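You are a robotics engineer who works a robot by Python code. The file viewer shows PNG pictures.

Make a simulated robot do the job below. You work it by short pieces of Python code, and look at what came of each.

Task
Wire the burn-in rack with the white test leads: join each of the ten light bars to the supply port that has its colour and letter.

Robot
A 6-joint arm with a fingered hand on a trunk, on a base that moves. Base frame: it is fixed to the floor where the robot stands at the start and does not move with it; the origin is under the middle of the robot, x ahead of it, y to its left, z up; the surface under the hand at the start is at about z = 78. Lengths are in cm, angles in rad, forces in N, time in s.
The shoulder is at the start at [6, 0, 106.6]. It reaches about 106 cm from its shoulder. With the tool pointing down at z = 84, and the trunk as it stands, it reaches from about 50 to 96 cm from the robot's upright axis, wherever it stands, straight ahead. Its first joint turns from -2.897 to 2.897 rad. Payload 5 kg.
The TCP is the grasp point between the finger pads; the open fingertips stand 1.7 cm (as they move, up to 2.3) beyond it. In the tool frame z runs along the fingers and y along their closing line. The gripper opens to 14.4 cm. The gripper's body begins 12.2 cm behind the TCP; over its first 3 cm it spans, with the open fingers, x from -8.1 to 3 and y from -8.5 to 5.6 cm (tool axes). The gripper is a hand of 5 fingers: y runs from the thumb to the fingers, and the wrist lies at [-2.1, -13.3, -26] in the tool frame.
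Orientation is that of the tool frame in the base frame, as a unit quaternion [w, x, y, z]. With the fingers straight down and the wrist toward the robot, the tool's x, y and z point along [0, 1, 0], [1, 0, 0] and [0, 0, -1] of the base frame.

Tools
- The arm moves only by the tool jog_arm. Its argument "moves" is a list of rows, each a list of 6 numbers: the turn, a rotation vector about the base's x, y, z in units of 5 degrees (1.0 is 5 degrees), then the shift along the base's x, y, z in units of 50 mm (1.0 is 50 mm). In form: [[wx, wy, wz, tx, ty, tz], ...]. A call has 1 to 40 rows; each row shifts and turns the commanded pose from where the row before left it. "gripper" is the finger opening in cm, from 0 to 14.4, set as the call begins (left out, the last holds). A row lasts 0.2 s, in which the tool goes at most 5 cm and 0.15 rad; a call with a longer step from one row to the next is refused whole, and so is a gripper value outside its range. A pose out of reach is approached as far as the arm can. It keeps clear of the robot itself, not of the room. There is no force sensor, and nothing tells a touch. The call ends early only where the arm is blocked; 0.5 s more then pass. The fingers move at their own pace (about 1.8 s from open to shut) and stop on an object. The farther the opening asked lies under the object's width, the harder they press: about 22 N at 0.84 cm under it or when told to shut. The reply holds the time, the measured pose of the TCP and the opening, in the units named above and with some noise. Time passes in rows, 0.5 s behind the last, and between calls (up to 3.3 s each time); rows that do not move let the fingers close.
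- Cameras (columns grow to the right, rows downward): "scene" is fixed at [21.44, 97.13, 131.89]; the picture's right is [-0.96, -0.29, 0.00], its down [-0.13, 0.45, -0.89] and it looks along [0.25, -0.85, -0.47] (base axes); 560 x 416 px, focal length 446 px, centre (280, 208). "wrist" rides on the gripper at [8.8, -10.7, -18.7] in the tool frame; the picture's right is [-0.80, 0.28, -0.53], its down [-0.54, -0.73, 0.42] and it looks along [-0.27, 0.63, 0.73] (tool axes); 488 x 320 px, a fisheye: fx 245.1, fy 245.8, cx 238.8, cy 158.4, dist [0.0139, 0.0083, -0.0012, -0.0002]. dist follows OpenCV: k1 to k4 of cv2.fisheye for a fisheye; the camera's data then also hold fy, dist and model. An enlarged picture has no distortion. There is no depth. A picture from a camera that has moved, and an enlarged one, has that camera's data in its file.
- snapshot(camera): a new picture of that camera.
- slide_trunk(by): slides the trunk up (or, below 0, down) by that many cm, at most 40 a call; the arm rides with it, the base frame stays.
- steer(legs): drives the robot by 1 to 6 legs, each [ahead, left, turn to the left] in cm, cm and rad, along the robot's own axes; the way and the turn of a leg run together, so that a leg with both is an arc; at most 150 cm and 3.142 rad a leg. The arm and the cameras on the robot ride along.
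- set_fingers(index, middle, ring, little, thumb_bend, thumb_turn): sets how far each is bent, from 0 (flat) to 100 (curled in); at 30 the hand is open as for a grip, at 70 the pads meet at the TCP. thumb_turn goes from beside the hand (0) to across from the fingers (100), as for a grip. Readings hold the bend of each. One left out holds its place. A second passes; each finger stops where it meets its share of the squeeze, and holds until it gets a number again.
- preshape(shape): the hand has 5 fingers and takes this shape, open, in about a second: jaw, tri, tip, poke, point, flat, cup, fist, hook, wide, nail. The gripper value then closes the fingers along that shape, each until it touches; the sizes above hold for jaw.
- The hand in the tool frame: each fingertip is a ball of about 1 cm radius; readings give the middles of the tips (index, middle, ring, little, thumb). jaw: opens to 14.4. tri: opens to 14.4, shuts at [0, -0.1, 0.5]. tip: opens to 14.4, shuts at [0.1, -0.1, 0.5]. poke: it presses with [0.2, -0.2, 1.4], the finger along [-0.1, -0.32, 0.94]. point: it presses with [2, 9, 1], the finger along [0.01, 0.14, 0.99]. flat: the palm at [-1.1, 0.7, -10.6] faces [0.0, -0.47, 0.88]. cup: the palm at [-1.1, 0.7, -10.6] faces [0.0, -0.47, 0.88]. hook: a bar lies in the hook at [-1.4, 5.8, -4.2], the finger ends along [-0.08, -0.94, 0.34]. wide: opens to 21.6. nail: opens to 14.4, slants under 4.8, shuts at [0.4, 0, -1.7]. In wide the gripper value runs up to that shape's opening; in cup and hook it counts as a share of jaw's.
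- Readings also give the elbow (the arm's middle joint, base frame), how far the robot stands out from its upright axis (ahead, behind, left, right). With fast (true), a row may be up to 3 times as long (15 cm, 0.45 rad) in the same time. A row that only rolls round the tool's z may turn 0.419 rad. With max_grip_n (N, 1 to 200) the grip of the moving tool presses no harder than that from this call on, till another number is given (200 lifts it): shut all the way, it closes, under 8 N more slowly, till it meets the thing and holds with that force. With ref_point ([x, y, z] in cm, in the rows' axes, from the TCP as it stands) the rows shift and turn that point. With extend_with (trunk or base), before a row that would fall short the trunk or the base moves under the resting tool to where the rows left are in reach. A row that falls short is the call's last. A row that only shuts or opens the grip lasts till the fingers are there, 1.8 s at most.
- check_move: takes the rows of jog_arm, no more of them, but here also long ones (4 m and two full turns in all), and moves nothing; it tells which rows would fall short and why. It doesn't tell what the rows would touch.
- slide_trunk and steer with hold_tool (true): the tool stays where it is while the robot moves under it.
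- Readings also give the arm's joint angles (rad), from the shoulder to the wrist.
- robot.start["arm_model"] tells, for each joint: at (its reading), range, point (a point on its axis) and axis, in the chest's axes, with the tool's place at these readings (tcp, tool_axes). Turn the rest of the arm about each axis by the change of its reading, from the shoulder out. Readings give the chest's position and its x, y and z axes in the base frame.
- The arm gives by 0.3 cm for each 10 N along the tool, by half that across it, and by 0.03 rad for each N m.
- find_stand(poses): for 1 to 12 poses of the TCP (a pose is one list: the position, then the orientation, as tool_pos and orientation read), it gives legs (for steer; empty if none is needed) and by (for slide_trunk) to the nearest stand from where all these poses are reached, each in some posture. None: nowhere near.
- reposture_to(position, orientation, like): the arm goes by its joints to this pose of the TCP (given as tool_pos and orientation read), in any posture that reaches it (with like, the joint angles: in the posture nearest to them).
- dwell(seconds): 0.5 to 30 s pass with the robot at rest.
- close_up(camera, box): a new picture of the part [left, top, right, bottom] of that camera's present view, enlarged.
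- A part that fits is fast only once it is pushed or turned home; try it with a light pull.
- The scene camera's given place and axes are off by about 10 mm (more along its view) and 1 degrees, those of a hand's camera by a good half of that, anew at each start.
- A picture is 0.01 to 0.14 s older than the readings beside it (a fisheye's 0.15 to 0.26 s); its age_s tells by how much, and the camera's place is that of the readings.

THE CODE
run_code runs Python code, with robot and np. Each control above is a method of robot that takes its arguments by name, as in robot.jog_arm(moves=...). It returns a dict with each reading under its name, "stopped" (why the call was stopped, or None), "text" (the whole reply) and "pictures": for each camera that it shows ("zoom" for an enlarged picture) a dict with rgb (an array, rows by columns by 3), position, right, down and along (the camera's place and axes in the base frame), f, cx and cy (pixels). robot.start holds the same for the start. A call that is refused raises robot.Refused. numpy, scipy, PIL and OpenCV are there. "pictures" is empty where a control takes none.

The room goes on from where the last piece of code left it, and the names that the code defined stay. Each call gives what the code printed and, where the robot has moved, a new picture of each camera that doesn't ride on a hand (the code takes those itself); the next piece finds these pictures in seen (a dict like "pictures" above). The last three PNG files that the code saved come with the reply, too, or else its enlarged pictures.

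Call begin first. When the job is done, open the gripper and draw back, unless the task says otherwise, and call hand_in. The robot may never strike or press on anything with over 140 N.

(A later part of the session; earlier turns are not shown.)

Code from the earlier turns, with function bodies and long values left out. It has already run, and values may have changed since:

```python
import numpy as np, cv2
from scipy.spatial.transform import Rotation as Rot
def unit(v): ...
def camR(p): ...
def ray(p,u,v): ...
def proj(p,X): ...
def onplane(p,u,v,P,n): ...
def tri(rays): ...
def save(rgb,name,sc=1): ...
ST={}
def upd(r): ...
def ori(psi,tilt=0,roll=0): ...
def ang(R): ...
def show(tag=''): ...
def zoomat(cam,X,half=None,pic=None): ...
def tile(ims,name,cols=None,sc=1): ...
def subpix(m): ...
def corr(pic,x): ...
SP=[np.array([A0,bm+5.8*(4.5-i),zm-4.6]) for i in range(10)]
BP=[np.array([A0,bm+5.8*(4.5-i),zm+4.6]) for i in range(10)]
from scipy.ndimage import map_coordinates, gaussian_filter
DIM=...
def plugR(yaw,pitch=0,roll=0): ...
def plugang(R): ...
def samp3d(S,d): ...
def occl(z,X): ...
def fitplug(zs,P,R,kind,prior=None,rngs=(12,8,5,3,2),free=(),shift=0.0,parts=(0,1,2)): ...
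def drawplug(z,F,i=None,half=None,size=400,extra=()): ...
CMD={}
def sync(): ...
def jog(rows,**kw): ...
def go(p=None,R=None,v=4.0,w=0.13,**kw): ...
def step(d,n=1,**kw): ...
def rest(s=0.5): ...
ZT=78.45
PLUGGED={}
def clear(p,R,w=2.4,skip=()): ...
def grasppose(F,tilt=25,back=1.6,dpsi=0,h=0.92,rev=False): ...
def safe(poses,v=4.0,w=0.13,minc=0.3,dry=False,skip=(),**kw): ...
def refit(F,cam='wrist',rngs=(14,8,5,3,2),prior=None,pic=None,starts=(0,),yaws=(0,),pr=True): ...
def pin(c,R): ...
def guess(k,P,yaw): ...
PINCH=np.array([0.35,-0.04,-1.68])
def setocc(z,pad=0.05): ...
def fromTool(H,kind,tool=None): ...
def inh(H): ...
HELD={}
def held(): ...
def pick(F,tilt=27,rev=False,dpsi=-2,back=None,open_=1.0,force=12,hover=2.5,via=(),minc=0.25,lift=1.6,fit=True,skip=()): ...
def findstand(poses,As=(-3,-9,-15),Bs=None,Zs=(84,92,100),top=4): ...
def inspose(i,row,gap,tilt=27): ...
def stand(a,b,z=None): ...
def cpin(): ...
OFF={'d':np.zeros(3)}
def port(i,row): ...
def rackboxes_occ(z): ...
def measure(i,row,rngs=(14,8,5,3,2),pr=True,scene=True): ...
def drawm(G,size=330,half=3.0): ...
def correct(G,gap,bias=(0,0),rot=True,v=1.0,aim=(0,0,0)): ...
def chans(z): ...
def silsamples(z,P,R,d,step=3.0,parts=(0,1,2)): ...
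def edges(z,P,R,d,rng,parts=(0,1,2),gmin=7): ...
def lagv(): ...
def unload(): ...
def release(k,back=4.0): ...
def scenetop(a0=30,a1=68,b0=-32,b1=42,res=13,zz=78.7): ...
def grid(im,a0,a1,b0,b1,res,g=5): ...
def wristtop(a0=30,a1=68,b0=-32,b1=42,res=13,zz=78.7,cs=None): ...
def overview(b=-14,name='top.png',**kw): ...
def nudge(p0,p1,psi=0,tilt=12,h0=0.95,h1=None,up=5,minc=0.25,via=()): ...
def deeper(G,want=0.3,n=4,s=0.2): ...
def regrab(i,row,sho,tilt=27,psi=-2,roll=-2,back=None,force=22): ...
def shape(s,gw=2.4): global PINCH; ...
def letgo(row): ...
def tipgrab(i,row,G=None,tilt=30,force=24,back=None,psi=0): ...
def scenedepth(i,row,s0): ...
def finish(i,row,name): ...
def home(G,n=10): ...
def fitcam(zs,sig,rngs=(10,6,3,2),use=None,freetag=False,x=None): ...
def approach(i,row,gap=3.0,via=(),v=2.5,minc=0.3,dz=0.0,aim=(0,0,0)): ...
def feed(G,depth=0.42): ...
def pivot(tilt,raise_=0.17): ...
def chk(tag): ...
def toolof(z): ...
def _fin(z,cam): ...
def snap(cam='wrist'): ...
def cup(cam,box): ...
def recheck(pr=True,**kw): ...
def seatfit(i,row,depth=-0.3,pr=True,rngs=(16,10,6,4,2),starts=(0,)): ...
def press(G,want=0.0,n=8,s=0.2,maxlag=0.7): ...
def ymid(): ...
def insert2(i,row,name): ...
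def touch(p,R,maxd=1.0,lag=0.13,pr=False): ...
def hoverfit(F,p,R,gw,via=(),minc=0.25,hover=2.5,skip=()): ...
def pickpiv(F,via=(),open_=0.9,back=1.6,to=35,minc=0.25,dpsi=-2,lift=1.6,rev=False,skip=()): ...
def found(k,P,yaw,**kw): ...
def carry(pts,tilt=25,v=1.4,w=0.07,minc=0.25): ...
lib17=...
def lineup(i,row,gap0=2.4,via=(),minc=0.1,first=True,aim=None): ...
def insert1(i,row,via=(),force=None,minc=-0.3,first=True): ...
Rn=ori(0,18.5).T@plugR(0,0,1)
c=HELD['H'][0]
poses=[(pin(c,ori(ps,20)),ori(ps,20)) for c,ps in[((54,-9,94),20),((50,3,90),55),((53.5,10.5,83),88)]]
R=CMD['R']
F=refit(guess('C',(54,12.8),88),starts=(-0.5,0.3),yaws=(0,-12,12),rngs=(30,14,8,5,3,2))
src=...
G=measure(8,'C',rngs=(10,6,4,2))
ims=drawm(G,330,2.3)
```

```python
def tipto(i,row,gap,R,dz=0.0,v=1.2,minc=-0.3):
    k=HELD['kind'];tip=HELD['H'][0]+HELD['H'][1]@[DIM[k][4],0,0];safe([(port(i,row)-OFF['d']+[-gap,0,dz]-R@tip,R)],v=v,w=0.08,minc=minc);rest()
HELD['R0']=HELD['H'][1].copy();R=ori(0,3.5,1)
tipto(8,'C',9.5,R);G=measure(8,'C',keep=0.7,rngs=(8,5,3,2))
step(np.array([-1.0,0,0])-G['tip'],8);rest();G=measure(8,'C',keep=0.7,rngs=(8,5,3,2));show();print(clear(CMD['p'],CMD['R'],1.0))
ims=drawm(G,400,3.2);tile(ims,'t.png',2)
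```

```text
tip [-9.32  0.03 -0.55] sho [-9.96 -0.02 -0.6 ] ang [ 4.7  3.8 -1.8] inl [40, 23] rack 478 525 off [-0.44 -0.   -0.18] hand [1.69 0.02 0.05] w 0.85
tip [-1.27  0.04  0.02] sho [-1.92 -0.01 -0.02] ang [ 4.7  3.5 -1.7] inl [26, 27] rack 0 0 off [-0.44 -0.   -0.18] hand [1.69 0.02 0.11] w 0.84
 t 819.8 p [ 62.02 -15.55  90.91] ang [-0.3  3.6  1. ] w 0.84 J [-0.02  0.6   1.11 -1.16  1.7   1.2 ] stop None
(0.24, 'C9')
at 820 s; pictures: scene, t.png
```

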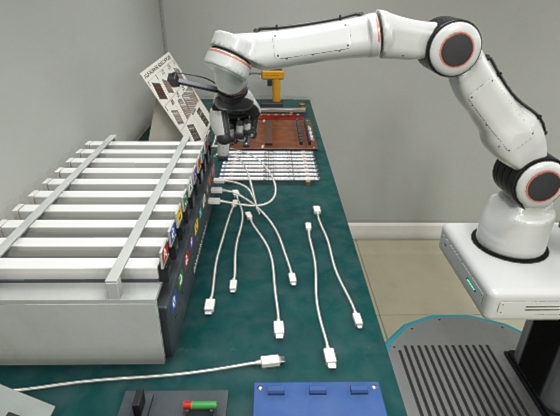

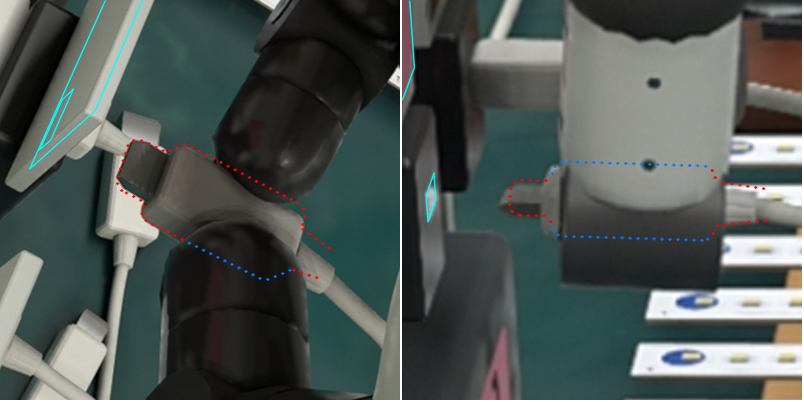

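```python
lib18=r'''
def grads(z):
    if 'gr' not in z:
        L=np.stack([np.log(c+25) for c in chans(z)],-1);Y=L.mean(-1);Cc=(L[...,1]-L[...,0])*1.5
        z['gr']=[np.gradient(Y),np.gradient(gaussian_filter(Cc,0.6))]
    return z['gr']
def escore(z,u,n,sat=0.06):
    o=0
    for gy,gx in grads(z):
        c=[u[...,1]-0.5,u[...,0]-0.5];o=o+(map_coordinates(gx,c,order=1,mode='constant')*n[...,0]+map_coordinates(gy,c,order=1,mode='constant')*n[...,1])**2
    return np.tanh(np.sqrt(o)/sat)
def shiftsearch(z,X,n,rad=0.4,wt=None,sig=None,sat=0.08):
    u=proj(z,X);sc=z['f']/np.dot(X.mean(0)-z['position'],z['along']);r=int(np.ceil(rad*sc));st=1.0 if sc>40 else 0.5
    g=np.arange(-r,r+0.01,st);D=np.stack(np.meshgrid(g,g),-1);wt=np.ones(len(u)) if wt is None else wt
    m=(escore(z,u+D[:,:,None,:],n,sat)*wt).sum(-1)/wt.sum();pr=1 if sig is None else np.exp(-(D**2).sum(-1)/(2*(sig*sc)**2))*0.25+0.75
    x,y,s=subpix(m*pr);return np.array([g[0]+x*st,g[0]+y*st]),float(m[int(round(y)),int(round(x))]),sc
def plugedges(z,P,R,k,amax=None):
    d=DIM[k];sc=z['f']/np.dot(P-z['position'],z['along']);S=silsamples(z,P,R,d,step=2.5 if sc>40 else 1.2);X=samp3d(S,d)@R.T+P;n=S[:,4:6]
    t=np.linspace(-0.4,0.4,10)*d[5];E=np.array([[0.0,y,d[6]/2] for y in t])@R.T+P
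    if sc>40:
        e=proj(z,E[-1])-proj(z,E[0]);X=np.r_[X,E];n=np.r_[n,np.tile(unit([e[1],-e[0]]),(10,1))]
    ok=~occl(z,X)
    if amax is not None: ok&=X[:,0]<amax
    return X[ok],n[ok]
def boxedges(z,lo,hi,step=0.08):
    lo=np.array(lo,float);hi=np.array(hi,float);o=z['position'];X=[];N=[]
    for ax in range(3):
        a1,a2=[a for a in range(3) if a!=ax]
        for s1 in(0,1):
            for s2 in(0,1):
                v1=(o[a1]>hi[a1]) if s1 else (o[a1]<lo[a1]);v2=(o[a2]>hi[a2]) if s2 else (o[a2]<lo[a2])
                if v1==v2: continue
                L=hi[ax]-lo[ax];m=max(4,int(L/step));P=np.zeros((m,3));P[:,ax]=lo[ax]+L*(0.08+0.84*(np.arange(m)+.5)/m);P[:,a1]=(lo,hi)[s1][a1];P[:,a2]=(lo,hi)[s2][a2]
                e=proj(z,P[-1])-proj(z,P[0]);X.append(P);N.append(np.tile(unit([e[1],-e[0]]),(m,1)))
    return np.concatenate(X),np.concatenate(N)
TAG=[np.array([0.4,-1.9,1.2]),np.array([0.7,1.9,3.85])]
def dots(z,sets,c,half,size=400):
    u0=proj(z,c);h=half*z['f']/np.dot(c-z['position'],z['along']);s=size/(2*h)
    im=cv2.warpAffine(z['rgb'],np.array([[s,0,-s*(u0[0]-h-0.5)-0.5],[0,s,-s*(u0[1]-h-0.5)-0.5]]),(size,size),flags=cv2.INTER_CUBIC)
    im=(255*(im/255.)**0.75).astype(np.uint8)
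    for U,col in sets:
        for u in (U-u0+h)*s-0.5: cv2.circle(im,tuple(int(v) for v in u*16),12,col,-1,cv2.LINE_AA,4)
    return im
'''
open('lib18.py','w').write(lib18);exec(lib18)
X=BP[8];w=snap();F=fromTool(HELD['H'],'C',w['tool'])
zt=setocc(zoomat('wrist',X+[0,0,2]-OFF['d'],pic=w,half=52));sets=[]
for th,top in[(0.3,3.85),(0.25,3.85),(0.3,3.95)]:
    Xe,n=boxedges(zt,X+TAG[0]-OFF['d'],X+[0.4+th,1.9,top]-OFF['d']);D,s,sc=shiftsearch(zt,Xe,n,0.6);print(th,top,D/sc,s)
    if not sets: sets=[(proj(zt,Xe)+D,(0,255,255))]
i1=dots(zt,sets,X+[0,0,2]-OFF['d'],3,450)
zw=setocc(zoomat('wrist',F['P']+F['R']@[-0.8,0,0],pic=w));Xe,n=plugedges(zw,F['P'],F['R'],'C');D,s,sc=shiftsearch(zw,Xe,n,0.4);print('wrist',D/sc,s)
i2=dots(zw,[(proj(zw,Xe)+D,(255,0,0))],F['P']+F['R']@[-0.8,0,0],2.5,350)
zs_=zoomat('scene',F['P']);zs_['occ']=[(c+OFF['d'],r-0.1) for c,r in zw['occ']];Xe,n=plugedges(zs_,F['P']+OFF['d'],F['R'],'C');D,s,sc=shiftsearch(zs_,Xe,n,0.4);print('scene',D/sc,s)
i3=dots(zs_,[(proj(zs_,Xe)+D,(255,0,0))],F['P']+F['R']@[-1.2,0,0],2.8,350)
tile([i1,i2,i3],'t.png')
```

```text
0.3 3.85 [0.073 0.138] 0.9539884265734505
0.25 3.85 [0.069 0.12 ] 0.8294217791049776
0.3 3.95 [0.038 0.169] 0.9640551460299319
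wrist [-0.016  0.037] 0.5695448428923512
scene [-0.077  0.006] 0.8259806864329297
at 820 s; pictures: t.png
```

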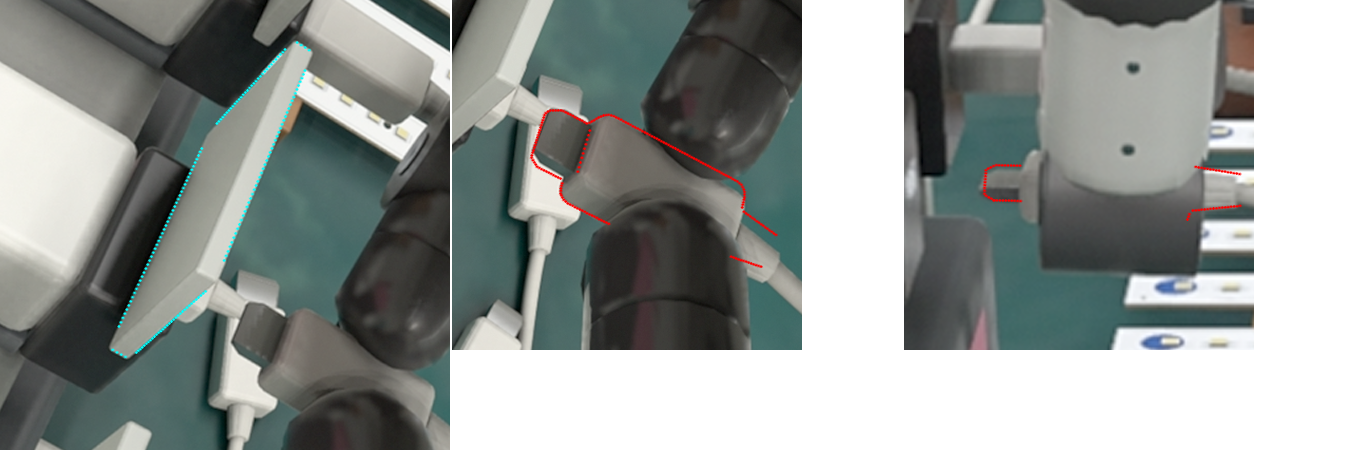

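```python
lib19=r'''
def edges(z,P,R,d,rng,parts=(0,1,2),gmin=7):
    if not z.get('gen'): return edges_pol(z,P,R,d,rng,parts,gmin)
    sc_=z['f']/np.dot(P-z['position'],z['along']);S=silsamples(z,P,R,d,step=3.0 if sc_>40 else 1.8,parts=parts);X=samp3d(S,d)@R.T+P;u=proj(z,X);n=S[:,4:6]
    if sc_<40: rng=max(1.5,rng*0.6)
    ts=np.arange(-np.ceil(rng)-0.5,np.ceil(rng)+0.51,0.5);gr=np.arctanh(np.minimum(escore(z,u[:,None]+ts[None,:,None]*n[:,None],n[:,None],1.0),0.999))
    b=(gr*np.exp(-ts**2/(2*(rng*0.8)**2)))[:,1:-1].argmax(1)+1;I=np.arange(len(b));g0,g1,g2=gr[I,b-1],gr[I,b],gr[I,b+1]
    t=ts[b]+0.5*np.clip(0.5*(g0-g2)/np.minimum(g0-2*g1+g2,-1e-6),-0.6,0.6);Hh,Ww=z['rgb'].shape[:2]
    ok=(g1>0.03)&(g1>=g0)&(g1>=g2)&(u[:,0]>2)&(u[:,1]>2)&(u[:,0]<Ww-2)&(u[:,1]<Hh-2)&~occl(z,X)
    if 'amax' in z: ok&=X[:,0]<z['amax']
    return S[ok],(u+t[:,None]*n)[ok],np.minimum(g1/0.08,1)[ok],len(S)
def register(i,row,w,zw,seated=False):
    X=port(i,row);x0=np.r_[camR(zw).T@OFF['d'],0,0,0];cam=w['position']+OFF['d']
    if cam[0]<X[0]-0.9:
        ex=[zw]
        for Y in ([X+[0,5.8 if i>0 else 0,2.5],BP[i]+[0,2,1]] if row=='A' else [X+[0,5.8 if i>0 else 1,2.5],SP[i]+[0,0,2.5]]):
            e=zoomat('wrist',Y-OFF['d'],pic=w,half=50)
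            if e is not None: ex.append(setocc(e))
        x,raw,E=fitcam(ex,np.array([.25,.25,.15,.003,.003,.003]),rngs=(16,10,6,3,2),x=x0,use=lambda n,j:not(n.startswith('rim') and ((n[3],j) in PLUGGED or (seated and n[3]==row and j==i))))
        nr=int((np.abs(raw)<1).sum())
        if nr>=380: return x,nr
    j=i if row=='C' else max(i-1,0)
    zt=zoomat('wrist',BP[j]+[0,0,2.5]-OFF['d'],pic=w,half=52)
    if zt is None: return x0,0
    Xe,n=boxedges(zt,BP[j]+TAG[0]-OFF['d'],BP[j]+TAG[1]-OFF['d']);D,s,sc=shiftsearch(zt,Xe,n,0.45,sig=0.3)
    if s<0.6: return x0,round(-s,2)
    x=x0.copy();x[:2]-=D/sc;return x,round(s,2)
def occluders(z,i,row):
    """the tag and cap of this and the left port hide the plug from a camera over the rack"""
    o=[]
    if z['position'][0]>port(i,row)[0]-1.5:
        for j in range(max(i-1,0),i+1):
            o+=[(BP[j]+[0.55,y,h],0.36) for y in np.arange(-1.7,1.71,0.34) for h in np.arange(1.4,3.71,0.38)]+[(BP[j]+[0.5,y,h],0.5) for y in(-0.8,-0.4,0,0.4,0.8) for h in(-1.1,-0.5,0.1,0.7)]
    return o
def locate(zs,P0,R0,k,prior,yaws=(0,-3,3,-6,6),rad=0.4,sdepth=0.25,shift=None,amax=None):
    zr,s=zs;best=None;c0=P0+R0@[-1.0,0,0]
    for y in yaws:
        R=plugR(y)@R0;P=c0+R@[1.0,0,0];Xe,n=plugedges(zr,P,R,k,amax)
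        if len(Xe)<15: continue
        D,sc_,sc=shiftsearch(zr,Xe,n,rad,sig=0.3);sc_-=0.004*abs(y)
        if best is None or sc_>best[0]: best=(sc_,P+camR(zr)[:,:2]@D/sc,R)
    sw,P,R=best or (0,P0,R0);dr=unit(P-zr['position']);Xe,n=plugedges(s,P,R,k,None if amax is None else amax+0.1);ss=0
    if len(Xe)>8:
        ts=np.arange(-0.7,0.71,0.025);ea=np.arange(-0.12,0.121,0.03)
        m=np.array([[escore(s,proj(s,Xe+dr*t+[e,0,0]),n,0.08).mean()*(0.7+0.3*np.exp(-t*t/(2*sdepth**2)))*(1-0.5*abs(e)) for e in ea] for t in ts])
        a,b=np.unravel_index(m.argmax(),m.shape);ss=m[a,b];P=P+dr*ts[a]+[ea[b]/2,0,0]
    for z in zs:
        z['gen']=True
        if amax is not None: z['amax']=amax if z is zr else amax+0.1
    G=fitplug(zs,P,R,k,prior=prior,rngs=(4,3,2),shift=shift);G['sc']=(round(float(sw),2),round(float(ss),2));G['zs']=zs;return G
def measure(i,row,pr=True,keep=0,yaws=(0,-3,3,-6,6),rngs=None,multi=False,sdepth=0.25):
    X=port(i,row);w=snap('wrist');F=fromTool(HELD['H'],HELD['kind'],w['tool']);k=F['kind']
    zw=setocc(zoomat('wrist',F['P']+F['R']@[-0.8,0,0],pic=w,half=44),0.0);o0=list(zw['occ']);zw['occ']=o0+[(F['P']+F['R']@[t,0,0],0.95) for t in(0.3,-0.5,-1.4,-2.2)]
    x,nr=register(i,row,w,zw);zw['occ']=o0;zr=corr(zw,x)
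    Rd=camR(zr)@camR(zw).T;T=lambda P:zr['position']+Rd@(P-zw['position'])
    hb=[(T(c),r) for c,r in o0];zr['occ']=hb+occluders(zr,i,row);P0=T(F['P']);R0=Rd@F['R'];p,R=zw['tool'];pc=T(p+R@PINCH);Rt=Rd@R
    OFF['d']=P0-F['P'];s=zoomat('scene',P0+R0@[-1.0,0,0]);s['occ']=[(c,r-0.1) for c,r in hb];ym=ymid()
    def prior(P,Rp):
        d=Rt.T@(P+Rp@[-1.5,0,0]-pc);e=Rot.from_matrix((Rt@HELD['R0']).T@Rp).as_rotvec(degrees=True)
        o=np.r_[e[0]/2,e[1]/2.5,e[2]/6,(d[1]-ym)/0.12]
        if keep: o=np.r_[o,(P-P0)*keep/0.08,Rot.from_matrix(R0.T@Rp).as_rotvec(degrees=True)*keep*[2,1.5,0.5]]
        return o
    G=locate([zr,s],P0,R0,k,prior,yaws=yaws,sdepth=sdepth,shift=np.array([[0.02],[0.01]]),amax=X[0]-0.04)
    Pr=zw['position']+Rd.T@(G['P']-camR(zr)[:,:2]@G['sh'][0]-zr['position']);HELD['H']=(R.T@(Pr-p),R.T@Rd.T@G['R'])
    G.update(tip=G['P']+G['R']@[DIM[k][4],0,0]-X,sho=G['P']-X,ang=plugang(G['R']),i=i,row=row,pin=inh(HELD['H'])[0])
    if pr: print('tip',G['tip'].round(2),'ang',G['ang'].round(0),'sc',G['sc'],G['inl'],'reg',nr,OFF['d'].round(2),'hand',G['pin'],'w',ST['r']['grip_width'])
    return G
'''
edges_pol=edges;open('lib19.py','w').write(lib19);exec(lib19)
OFF['d']=np.array([-0.25,-0.03,-0.08]);HELD['R0']=ori(0,0).T@plugR(2,1,0);HELD['H']=(HELD['H'][0],HELD['R0'])
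for j in range(2): G=measure(8,'C')
tile(drawm(G,400,2.8),'t.png',2)
```

```text
tip [-1.18 -0.15 -0.09] ang [-1.  1.  2.] sc (0.81, 0.63) [70, 22] reg 0.94 [-0.28 -0.03 -0.07] hand [ 1.61  0.09 -0.02] w 0.84
tip [-1.18 -0.15 -0.09] ang [-1.  1.  3.] sc (0.85, 0.76) [76, 16] reg 0.96 [-0.28 -0.03 -0.07] hand [ 1.61  0.09 -0.01] w 0.84
at 820 s; pictures: t.png
```

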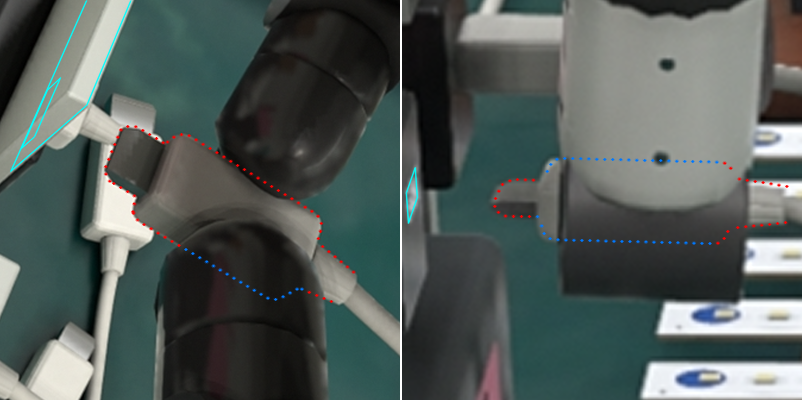

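```python
lib20=r'''
def servo(G,gap=0.4,n=5):
    i,row=G['i'],G['row']
    for j in range(n):
        if abs(G['tip'][1])<0.06 and abs(G['tip'][2])<0.055 and G['tip'][0]>-gap-0.25: break
        d=np.array([-gap,0,0])-G['tip']
        if np.linalg.norm(d)<0.3: d*=0.7
        step(d,int(np.linalg.norm(d)/0.7)+1);rest();G=measure(i,row,keep=0.7,yaws=(0,-2,2),sdepth=0.12)
    return G
def feed(G,force=15,want=0.38):
    i,row=G['i'],G['row'];x0=G['pin'][0];l0=lagv();log=[]
    step([-G['tip'][0],-G['tip'][1]*0.6,-G['tip'][2]*0.6],2);step([0.25,0,0],2,gripper=0,max_grip_n=force)
    for j in range(6):
        rest();G=measure(i,row,keep=0.25,yaws=(0,-3,3),pr=False,sdepth=0.15);lg=lagv()-l0
        log.append(f"({lg[0]:.2f} tip{G['tip'].round(2)} {G['ang'].round(0)} {G['pin'][0]:.2f} {G['sc']})")
        if G['tip'][0]>=want or G['pin'][0]<max(1.05,x0-0.55) or lg[0]<-0.6 or (j>0 and G['tip'][0]<0.06): break
        step([0.2,0,0.02 if G['ang'][1]>2 else 0],2)
    print('feed',*log,'w',ST['r']['grip_width'],sep='\n  ');return G
def insert1(i,row,via=(),minc=-0.3,first=True):
    k=row
    if first:
        HELD['R0']=HELD['H'][1].copy();e=inh(HELD['H'])[1];t=-e[1];t2=t+(1 if t>15 else 2)
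        if 15<t2<24: t2=min(24,t+5)
        R=ori(float(np.clip(-e[0]+1.5,-2,5)),float(min(t2,30)),float(np.clip(-e[2]*0.7,-4,8)))
        tip=HELD['H'][0]+HELD['H'][1]@[DIM[k][4],0,0];p=port(i,row)-OFF['d']+[-1.8,0,0.1]-R@tip
        safe(list(via)+[(p,R)],v=1.2,w=0.08,minc=minc);rest()
    G=servo(measure(i,row,keep=0.3));ims=drawm(G,280,2.4)
    if max(abs(G['tip'][1]),abs(G['tip'][2]))<0.1 and min(G['sc'])>0.5 and np.abs(G['ang']).max()<9:
        G=feed(G);ims+=drawm(G,280,2.4)
    tile(ims,'t.png',4);return G
'''
open('lib20.py','w').write(lib20);exec(lib20)
G=insert1(8,'C',first=False)
```

```text
tip [-1.18 -0.15 -0.09] ang [-1.  1.  2.] sc (0.85, 0.77) [66, 19] reg 0.96 [-0.28 -0.03 -0.07] hand [ 1.61  0.09 -0.02] w 0.84
tip [-0.32 -0.07 -0.  ] ang [-1.  1.  2.] sc (0.8, 0.76) [56, 25] reg 0.89 [-0.34  0.03 -0.09] hand [1.62 0.12 0.02] w 0.84
tip [-0.41 -0.06  0.  ] ang [-1.  1.  2.] sc (0.81, 0.77) [63, 28] reg 0.88 [-0.41  0.1  -0.13] hand [1.63 0.13 0.04] w 0.84
tip [-0.49  0.21  0.01] ang [3. 2. 2.] sc (0.71, 0.68) [61, 22] reg 0.95 [-0.26 -0.06 -0.04] hand [ 1.55  0.09 -0.02] w 0.79
tip [-0.39  0.05  0.  ] ang [3. 2. 2.] sc (0.81, 0.71) [62, 22] reg 0.87 [-0.36  0.01 -0.07] hand [1.56 0.11 0.01] w 0.79
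feed
  (-0.16 tip[ 0.04  0.02 -0.01] [4. 2. 2.] 1.48 (0.75, 0.72))
  (-0.07 tip[0.19 0.05 0.06] [6. 3. 1.] 1.47 (0.67, 0.63))
  (-0.17 tip[0.21 0.09 0.12] [6. 2. 1.] 1.39 (0.72, 0.65))
  (-0.11 tip[0.17 0.07 0.09] [7. 2. 1.] 1.16 (0.73, 0.58))
  (-0.19 tip[0.26 0.14 0.2 ] [7. 1. 1.] 1.00 (0.78, 0.78))
  w
  0.67
at 831 s; pictures: scene, t.png
```

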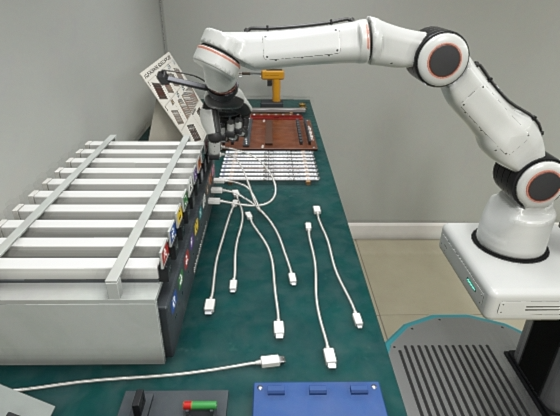

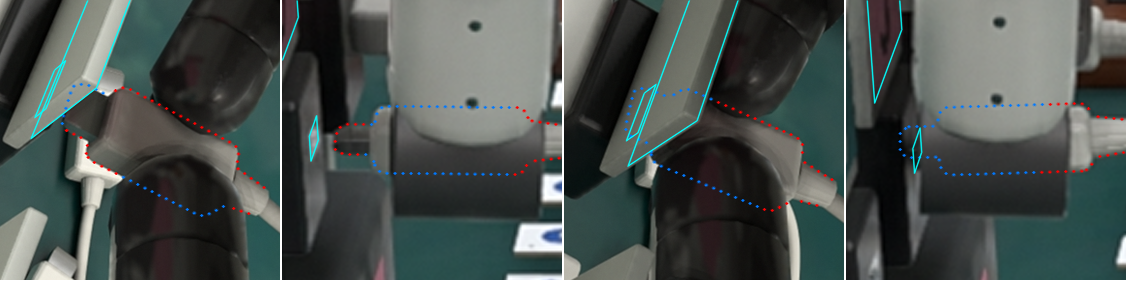

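```python
l0=lagv();c=cpin();a=ang(CMD['R']);R=ori(a[0]+2,a[1]+4,a[2])
go(pin(c+[0.03,0.22,0],R),R,v=0.1,w=0.03,gripper=0,max_grip_n=24);rest();G=measure(8,'C',keep=0.2,sdepth=0.15)
step([0.2,0,0],2);rest();G=measure(8,'C',keep=0.2,sdepth=0.15);print(lagv()-l0)
tile(drawm(G,400,2.6),'t.png',2)
```

```text
tip [0.3  0.16 0.28] ang [6. 5. 0.] sc (0.72, 0.8) [46, 16] reg 0.99 [-0.32  0.01 -0.09] hand [ 1.09  0.12 -0.01] w 0.55
tip [0.35 0.21 0.36] ang [7. 5. 0.] sc (0.84, 0.68) [42, 14] reg 0.94 [-0.38  0.02 -0.09] hand [0.75 0.2  0.03] w 0.54
[ 0.1   -0.314 -0.057]
at 834 s; pictures: scene, t.png
```

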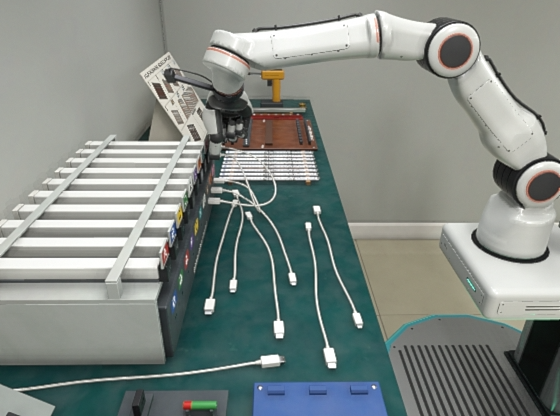

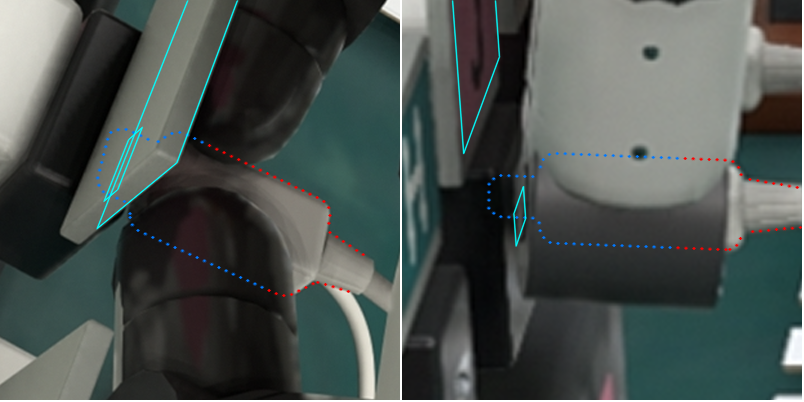

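```python
lib21=r'''
def seatfit(i,row,depth=-0.3,pr=True,rngs=None,starts=(0,)):
    X=port(i,row);k=row;w=snap('wrist');zw=setocc(zoomat('wrist',X+[-1.3,0,0]-OFF['d'],pic=w,half=44),0.0)
    x,nr=register(i,row,w,zw,seated=True);zr=corr(zw,x);Rd=camR(zr)@camR(zw).T;T=lambda P:zr['position']+Rd@(P-zw['position'])
    hb=[(T(c),r) for c,r in zw['occ']];zr['occ']=hb+occluders(zr,i,row);s=zoomat('scene',X+[-1.3,0,0]);s['occ']=[(c,r-0.1) for c,r in hb];zs=[zr,s]
    zr['amax']=X[0]-0.04;s['amax']=X[0]+0.06;best=None;ds=np.arange(-DIM[k][4]+0.05,0.07,0.04)
    for yw in(0,-3.5,3.5,-7,7):
        for pt in(0,3,6,9,12):
            R=plugR(yw,pt);E=[plugedges(z,X+R@[depth,0,0],R,k,z['amax']) for z in zs]
            m=sum(wt*escore(z,proj(z,Xe[None]+(ds-depth)[:,None,None]*R[:,0]),n,0.08).mean(1) for z,(Xe,n),wt in zip(zs,E,(1,1.3)) if len(Xe)>5)
            m=m-0.004*abs(yw)-0.002*pt-0.05*np.abs(ds-depth)
            if best is None or m.max()>best[0]: best=(m.max(),X+R[:,0]*ds[m.argmax()],R)
    def prior(P,Rp):
        q=P+Rp[:,0]*(X[0]-P[0]);return np.r_[(q-X)[1:]/0.03,plugang(Rp)/[4,5,2]]
    for z in zs: z['gen']=True
    G=fitplug(zs,best[1],best[2],k,prior=prior,rngs=(6,4,3,2),shift=np.array([[0.05],[0.008]]))
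    G.update(zs=zs,i=i,row=row,sho=G['P']-X,ang=plugang(G['R']),tip=G['P']+G['R']@[DIM[k][4],0,0]-X,sc=round(float(best[0])/2.3,2))
    p,R=zw['tool'];sh=camR(zr)[:,:2]@G['sh'][0];G['pin']=G['R'].T@(G['P']-sh-T(p+R@PINCH));G['off']=T(X)-X+sh
    if pr: print('seat: sho',G['sho'][0].round(2),'ang',G['ang'].round(1),'sc',G['sc'],G['inl'],'reg',nr,'hand',G['pin'].round(2))
    return G
def letgo(row):
    unload();jog([[0]*6]*2,gripper=DIM[row][1]+0.55);step([-0.1,0.15,1.4],2);step([-3.0,0,3.0],3);HELD.clear()
    R=ori(0,28);safe([(pin(cpin()+[-1,0,1.5],R),R)],minc=0.1);rest()
'''
open('lib21.py','w').write(lib21);exec(lib21)
G=insert2(8,'C','L3')
```

```text
seat: sho -0.31 ang [ 3.8  5.9 -1.1] sc 0.92 [69, 62] reg 671 hand [ 3.51 -0.13 -4.42]
seat: sho -0.28 ang [4.2 6.1 1. ] sc 0.85 [115, 15] reg 421 hand [1.6  0.1  0.45]
push (lag shoulder yaw pitch inl) (-0.27 -0.27 3 -2 [51, 25]) (-0.38 -0.27 0 1 [37, 20]) (-0.39 -0.07 2 0 [49, 19]) (-0.57 -0.02 1 -0 [48, 13]) (-0.67 -0.00 -0 -1 [47, 18]) hand [ 1.35 -0.08  0.28]
seat: sho -0.02 ang [-0.1  4.   0.4] sc 0.89 [66, 67] reg 748 hand [ 4.81 -0.09 -5.13]
neighbour -0.02 [ 2.2  1.8 -1.3] [78, 70]
at 859 s; pictures: scene, t.png
```

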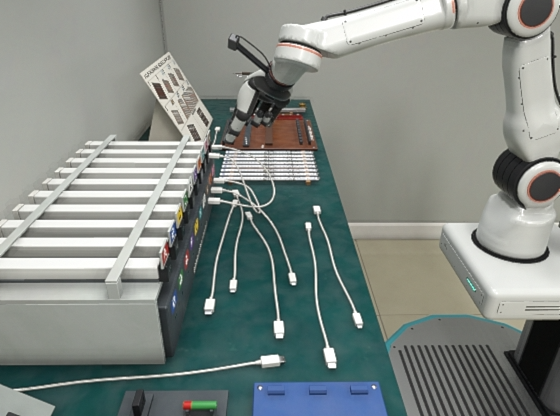

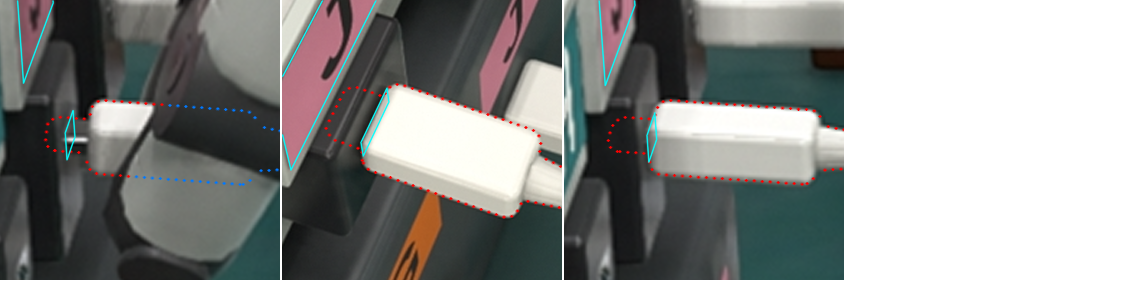

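```python
safe([(pin((54,-12,102),ori(10,25)),ori(10,25))]);shape('nail',2.6)
safe([(pin((52,10,100),ori(60,20)),ori(60,20))]);rest()
z=zoomat('scene',[55,-13,83],half=45)
tile([scenetop(33,66,-22,40,res=11),z['rgb']],'top.png')
```

```text
at 867 s; pictures: scene, top.png
```

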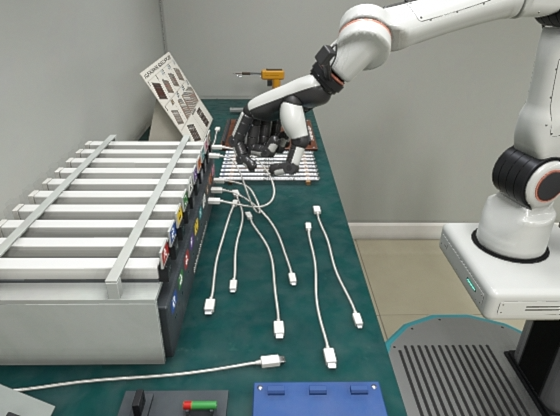

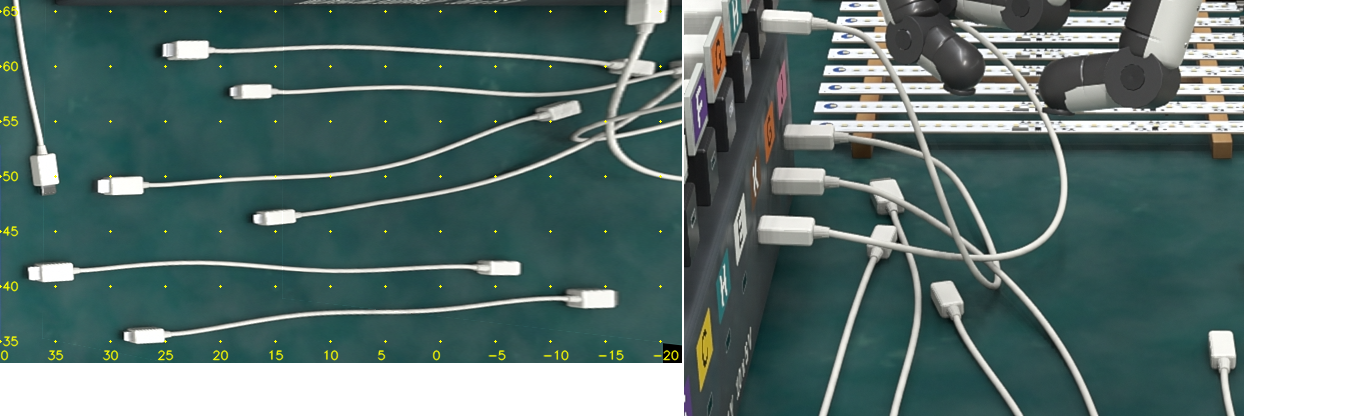

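```python
F=found('A',(49.1,30.6),92);p,R=grasppose(F,26,back=1.55,h=0.75,dpsi=-2)
findstand([inspose(6,'A',0),(pin((52,15,90),ori(60,26)),ori(60,26)),(p+[0,0,2.5],R),(p,R)],As=(-9,-15),Bs=(-5,5,15),Zs=(80,86),top=3)
stand(-14,3,82)
G=pick(F,tilt=26,dpsi=-2)
G=carry([((50,28,88),None),((51,26,99),None)],v=1.5)
r=upd(robot.slide_trunk(by=26));sync();rest(2);show();G=recheck()
save(snap('scene')['rgb'],'t.png')
```

```text
A scene [49.08 30.5  78.95] [91.7  0.   0. ] inl [159] [173] [0.5]
  stand -15 15 80 [0.56 0.61 0.6 ]
  stand -15 15 86 [0.49 0.53 0.48]
  stand -15 5 80 [0.49 0.65 0.47]
chest [-13.9   3.2  82.1]
 t 871.0 p [52.39 10.14 97.93] ang [59.5 20.2  0.1] w 2.62 J [-0.1  -0.04  1.61 -0.44  1.01  0.54] stop None
A wrist [49.5  30.2  78.95] [91.8 -0.  -0. ] inl [142] [217] [0.27]
touch lag [0.18, 0.22] pinch h 1.06
in hand [ 1.57  0.12 -0.39] [  4.5 -25.4   1.2] inl [146] w 0.9
in hand [ 1.58  0.06 -0.46] [  5.2 -25.5   1.6] inl [118] w 0.9
 t 890.7 p [ 51.04  26.54 123.27] ang [89.6 26.1  0.1] w 0.92 J [-0.22  0.05  1.56  0.04  0.95  0.  ] stop None
in hand [ 1.58  0.03 -0.55] [  4.  -21.9   0.9] inl [111] w 0.92
at 892 s; pictures: scene, t.png
```

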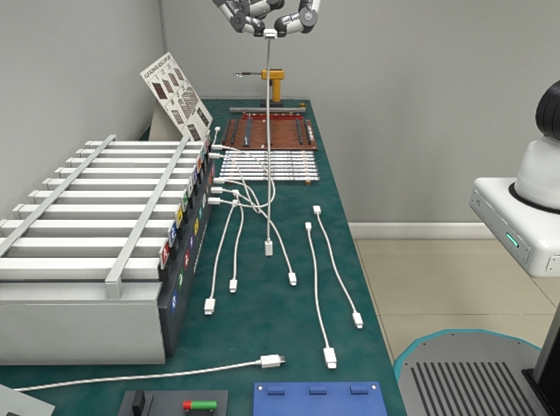

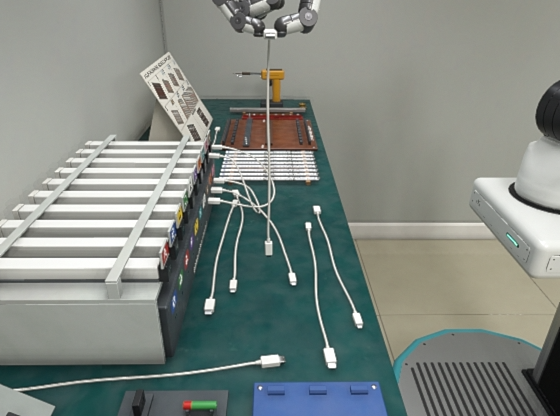

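```python
src=open('lib16.py').read()
src=src[src.index("def hoverfit"):]
src=r'''
def touch(p,R,maxd=1.3,lag=0.13,pr=False):
    def hh():
        pp,RR=snap()['tool'];return float((pp+RR@PINCH)[2]-ZT),float((CMD['p']+CMD['R']@PINCH)[2]-ZT)
    go(p+[0,0,1.0],R,v=1.5);rest();a=hh();go(p+[0,0,0.65],R,v=0.4);b=hh();off=(a[0]-a[1]+b[0]-b[1])/2
    go(p+[0,0,0.1-off],R,v=0.4);d=0;log=[]
    while d<maxd:
        h,c=hh();l=h-c-off;log.append((round(h,2),round(l,2)))
        if (len(log)>1 and l>lag+0.04 and h<0.85) or l>0.42: break
        step([0,0,-0.11]);d+=0.11
    print('touch (h,lag)',log[-3:])
    if h>1.0: raise RuntimeError('stopped high')
'''+src
open('lib16.py','w').write(src);exec(src)
sc=snap('scene');z=zoomat('scene',onplane(sc,269,248,[0,20.5,0],[0,1,0]));w=snap()
print(onplane(sc,269.3,256,[0,20.5,0],[0,1,0]),cpin())
R=CMD['R'];safe([(pin((52,35.5,125),R),R)],v=1.0);rest(3)
sc=snap('scene');X=np.array([51.8,30,85.5]);z=zoomat('scene',X);z2=zoomat('wrist',X)
print(proj(z,X),proj(z2,X));tile([z['rgb'],z2['rgb']],'t.png',sc=0.7)
```

```text
[50.746 20.5   87.706] [ 50.892  26.058 124.87 ]
[279.413 209.01 ] [242.182 253.294]
at 900 s; pictures: scene, t.png
```

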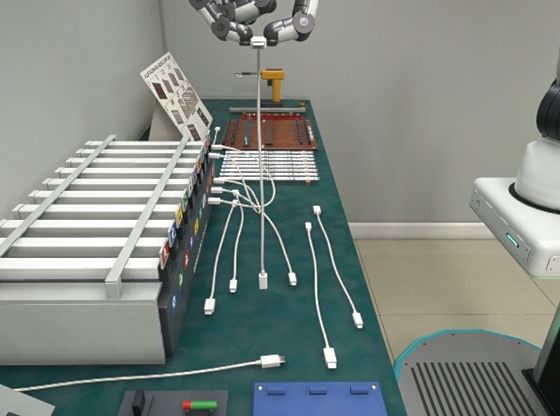

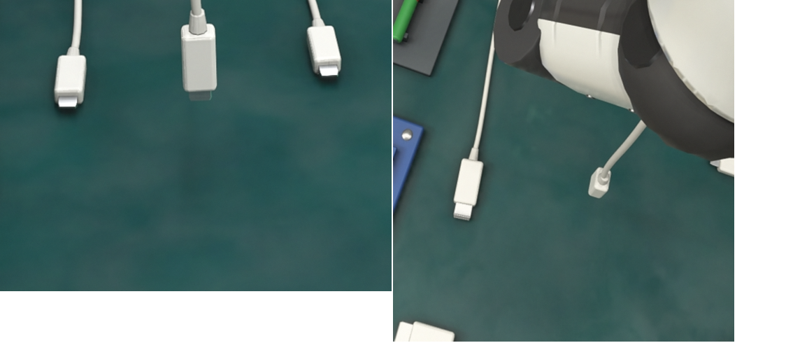

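```python
T,e=tri([ray(z,200/0.7,100/0.7),ray(z2,(598-393)/0.7,193/0.7)]);print(T,e)
drop=T[2]-ZT;c=cpin();R=CMD['R']
safe([(pin(c+[0,0,-drop+0.3],R),R),(pin(c+[0,-2,-drop-0.3],R),R),(pin(c+[0,-7,-drop-3],R),R),(pin(c+[0,-12,-drop-9],R),R)],v=0.8)
r=upd(robot.slide_trunk(by=-20,hold_tool=True));sync()
G=carry([((52.5,14,100),None),((54,3,91),55),((56,-3,86),15)],tilt=25)
save(scenetop(33,66,-22,40,res=11),'top.png')
```

```text
[51.641 27.538 85.705] [0.03761610369001325, 0.03761610369001541]
in hand [ 1.55  0.1  -0.47] [  4.4 -24.5   0.8] inl [165] w 0.91
at 918 s; pictures: scene, top.png
```

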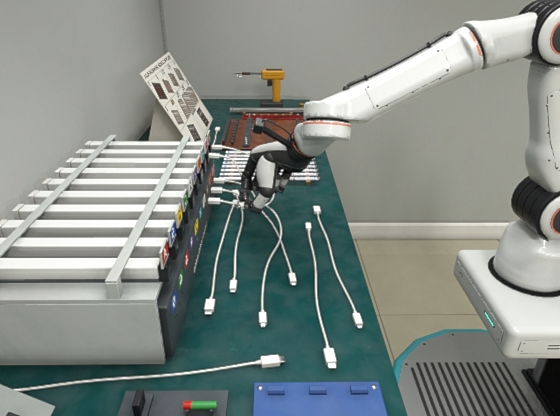

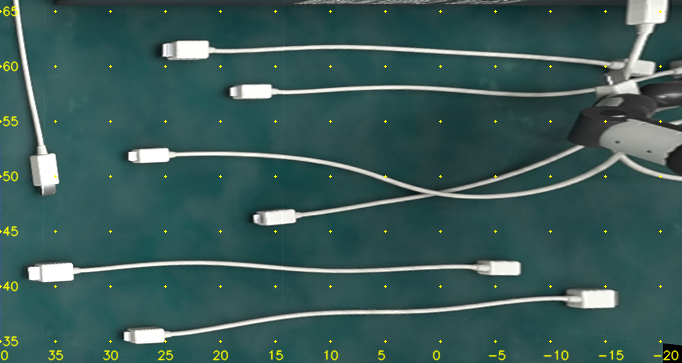

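```python
src=open('lib20.py').read().replace("print('feed',*log,'w',ST['r']['grip_width'],sep='\\n  ')","print('feed',*log[-3:],'w',ST['r']['grip_width'])");open('lib20.py','w').write(src);exec(src)
OFF['d']=np.array([-0.2,0,-0.05]);G=measure(6,'A');G=insert1(6,'A')
```

```text
tip [-7.17  1.73  2.21] ang [18. -2. -1.] sc (0.84, 0.79) [95, 42] reg 629 [-0.05  0.11 -0.08] hand [ 1.56  0.15 -0.38] w 0.91
tip [-1.72 -0.01  0.34] ang [ 2.  1. -1.] sc (0.86, 0.85) [109, 46] reg 592 [ 0.02 -0.09 -0.09] hand [ 1.56  0.16 -0.36] w 0.91
tip [-0.38 -0.03 -0.06] ang [ 2.  1. -2.] sc (0.75, 0.61) [87, 31] reg 581 [-0.21 -0.01 -0.04] hand [ 1.56  0.17 -0.34] w 0.91
tip [-0.4   0.09  0.09] ang [ 2.  2. -2.] sc (0.73, 0.64) [87, 24] reg 564 [-0.11 -0.08 -0.07] hand [ 1.56  0.18 -0.33] w 0.91
tip [-0.44 -0.01 -0.08] ang [ 2.  2. -2.] sc (0.72, 0.62) [91, 31] reg 608 [-0.13  0.04 -0.12] hand [ 1.55  0.18 -0.33] w 0.91
tip [-0.45 -0.06  0.05] ang [ 2.  2. -2.] sc (0.73, 0.65) [92, 29] reg 604 [-0.04  0.02 -0.16] hand [ 1.55  0.19 -0.32] w 0.91
feed (-0.20 tip[ 0.19 -0.11 -0.03] [ 1.  3. -2.] 1.56 (0.7, 0.7)) (-0.13 tip[ 0.31 -0.1  -0.04] [ 3.  4. -2.] 1.50 (0.71, 0.64)) (-0.28 tip[ 0.4  -0.06 -0.02] [ 3.  4. -2.] 1.44 (0.8, 0.64)) w 0.78
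at 929 s; pictures: scene, t.png
```

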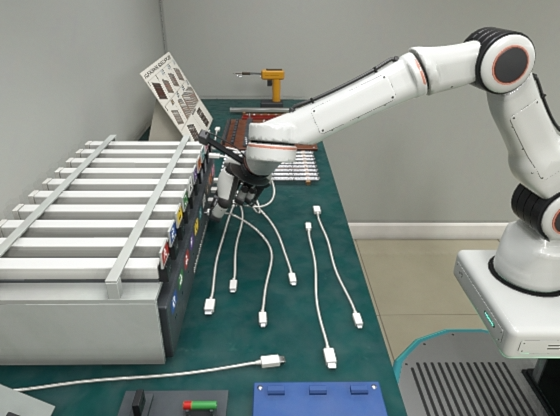

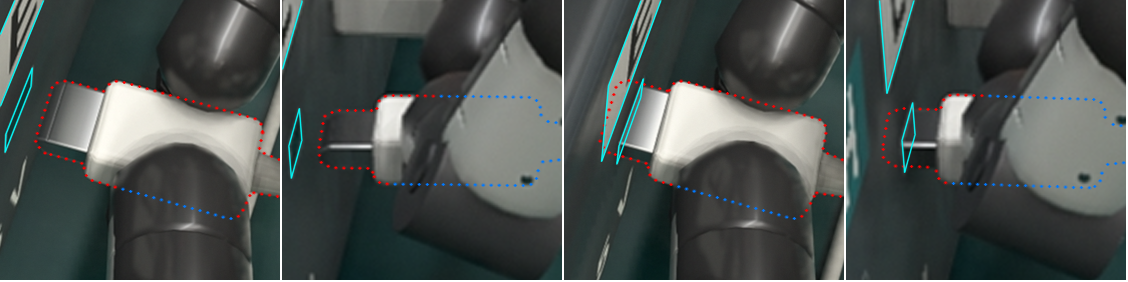

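```python
G=insert2(6,'A','L4')
safe([(pin((52,-2,100),ori(0,25)),ori(0,25))]);shape('nail',2.2)
save(scenetop(33,66,-22,40,res=10),'top.png')
```

```text
seat: sho -0.53 ang [ 1.5  3.8 -1. ] sc 0.9 [94, 82] reg 858 hand [ 4.71 -0.06 -4.71]
seat: sho -0.52 ang [ 1.5  3.8 -0.9] sc 0.82 [112, 31] reg 666 hand [ 1.76 -0.01 -0.16]
push (lag shoulder yaw pitch inl) (-0.16 -0.52 1 1 [55, 27]) (-0.41 -0.43 1 1 [58, 27]) (-0.37 -0.17 1 1 [55, 30]) (-0.44 0.01 1 1 [49, 21]) (-0.65 0.03 1 0 [51, 26]) hand [1.72 0.13 0.09]
seat: sho -0.0 ang [ 0.7  0.3 -0.5] sc 0.99 [87, 74] reg 880 hand [ 5.64  0.14 -5.48]
neighbour -0.0 [ 0.3  2.8 -1.3] [80, 83]
at 958 s; pictures: scene, t.png, top.png
```

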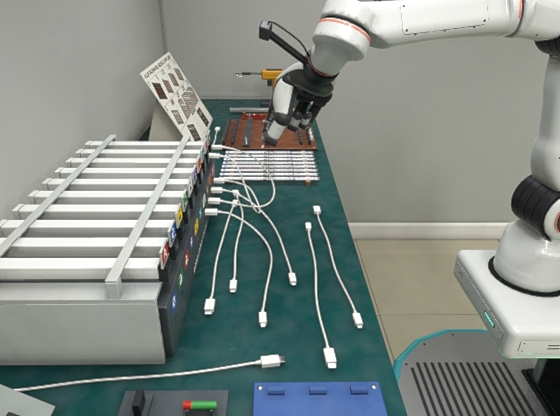

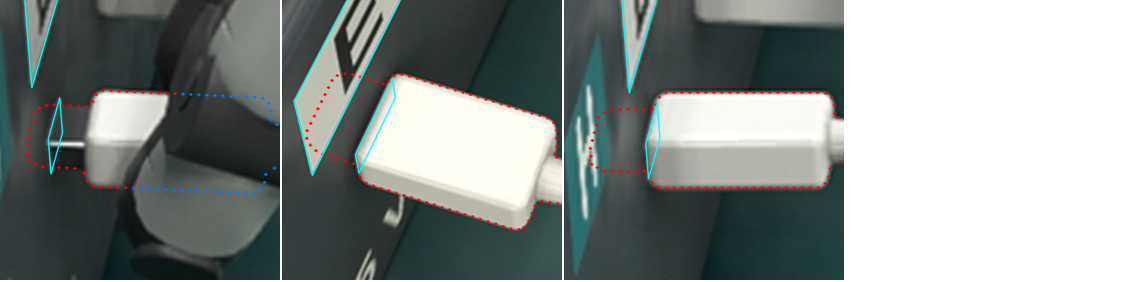

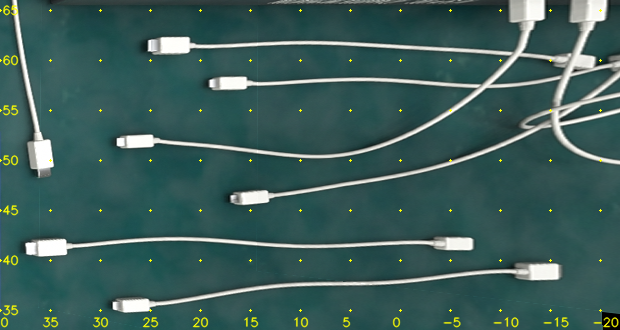

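```python
src=open('lib20.py').read().replace("def feed(G,force=15,want=0.38):\n","def feed(G,force=None,want=None):\n    force=force or (16 if G['row']=='A' else 23);want=want or (0.36 if G['row']=='A' else 0.3)\n");open('lib20.py','w').write(src);exec(src)
F=found('C',(41.7,-6.2),-90);p,R=grasppose(F,0,back=1.8,h=0.7,dpsi=-2)
print(safe([(pin((44,-4,88),ori(-45,0)),ori(-45,0)),(p+[0,0,2.5],R),(p,R)],dry=True))
G=pickpiv(F,to=0,back=1.8,via=[(pin((44,-4,88),ori(-45,0)),ori(-45,0))])
G=carry([((44,-5,86),None),((49,-7,92),-40),((55,-9,93.5),10)],tilt=0)
G=measure(7,'C');G=insert1(7,'C')
```

```text
C scene [41.68 -6.22 78.9 ] [-91.  -0.  -0.] inl [69] [80] [0.58]
((2.1, 'table'), 0.41, np.float64(1.61))
C wrist [41.97 -6.08 78.9 ] [-90.4  -0.   -0. ] inl [122] [176] [0.39]
touch (h,lag) [(0.53, 0.06), (0.54, 0.18), (0.53, 0.28)]
in hand [ 2.02 -0.15 -0.21] [ 1.9 -0.1 -0.6] inl [106] w 1.01
in hand [ 2.06 -0.11 -0.19] [ 3.   0.7 -1.1] inl [109] w 0.95
in hand [ 2.16 -0.1  -0.25] [ 0.   0.2 -0.8] inl [100] w 0.82
tip [-7.68  1.06  0.88] ang [10.  2. -1.] sc (0.85, 0.77) [81, 43] reg 581 [-0.44  0.03 -0.13] hand [ 2.23  0.02 -0.08] w 0.82
tip [-1.5  -0.02  0.35] ang [2. 2. 0.] sc (0.83, 0.74) [84, 32] reg 0.96 [-0.4  -0.07 -0.06] hand [ 2.24  0.02 -0.05] w 0.82
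tip [-0.5   0.    0.01] ang [2. 2. 0.] sc (0.8, 0.64) [68, 19] reg 0.9 [-0.29 -0.05 -0.13] hand [ 2.25  0.04 -0.04] w 0.82
feed (-0.01 tip[0.21 0.05 0.03] [4. 2. 0.] 2.08 (0.78, 0.68)) (-0.11 tip[0.26 0.06 0.05] [ 4.  2. -0.] 1.90 (0.74, 0.58)) (-0.10 tip[ 0.32 -0.05 -0.02] [ 4.  2. -0.] 1.85 (0.72, 0.6)) w 0.67
at 988 s; pictures: scene, t.png
```

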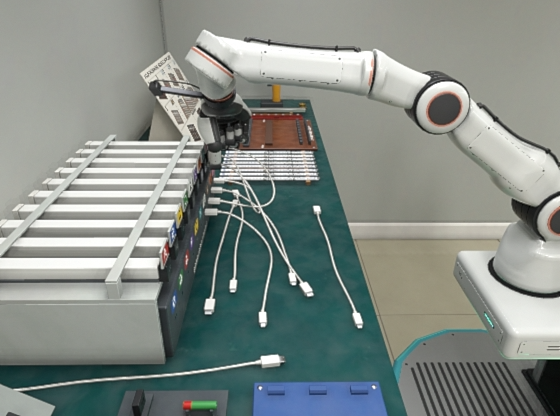

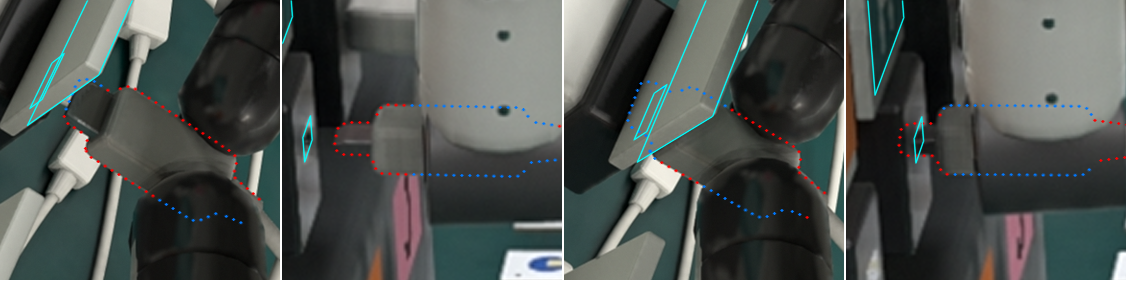

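```python
G=insert2(7,'C','L7')
safe([(pin((53,-4,102),ori(10,25)),ori(10,25))]);shape('nail',2.4)
save(scenetop(33,66,-22,40,res=12),'top.png')
```

```text
seat: sho -0.32 ang [ 4.6  7.5 -0.6] sc 0.94 [90, 70] reg 771 hand [ 4.26 -0.34 -5.03]
seat: sho -0.28 ang [2.4 4.3 0.3] sc 0.74 [81, 19] reg 573 hand [1.39 0.05 0.05]
push (lag shoulder yaw pitch inl) (-0.04 -0.30 6 -4 [46, 21]) (-0.29 -0.28 5 -2 [50, 20]) (-0.23 0.02 -4 3 [25, 6]) (-0.40 0.02 -1 -0 [40, 17]) hand [ 1.71 -0.08  0.19]
seat: sho 0.01 ang [-0.3  0.1  0.9] sc 0.93 [68, 62] reg 827 hand [ 5.49 -0.12 -5.25]
neighbour -0.01 [ 0.1  4.  -0.7] [78, 69]
at 1018 s; pictures: scene, t.png, top.png
```

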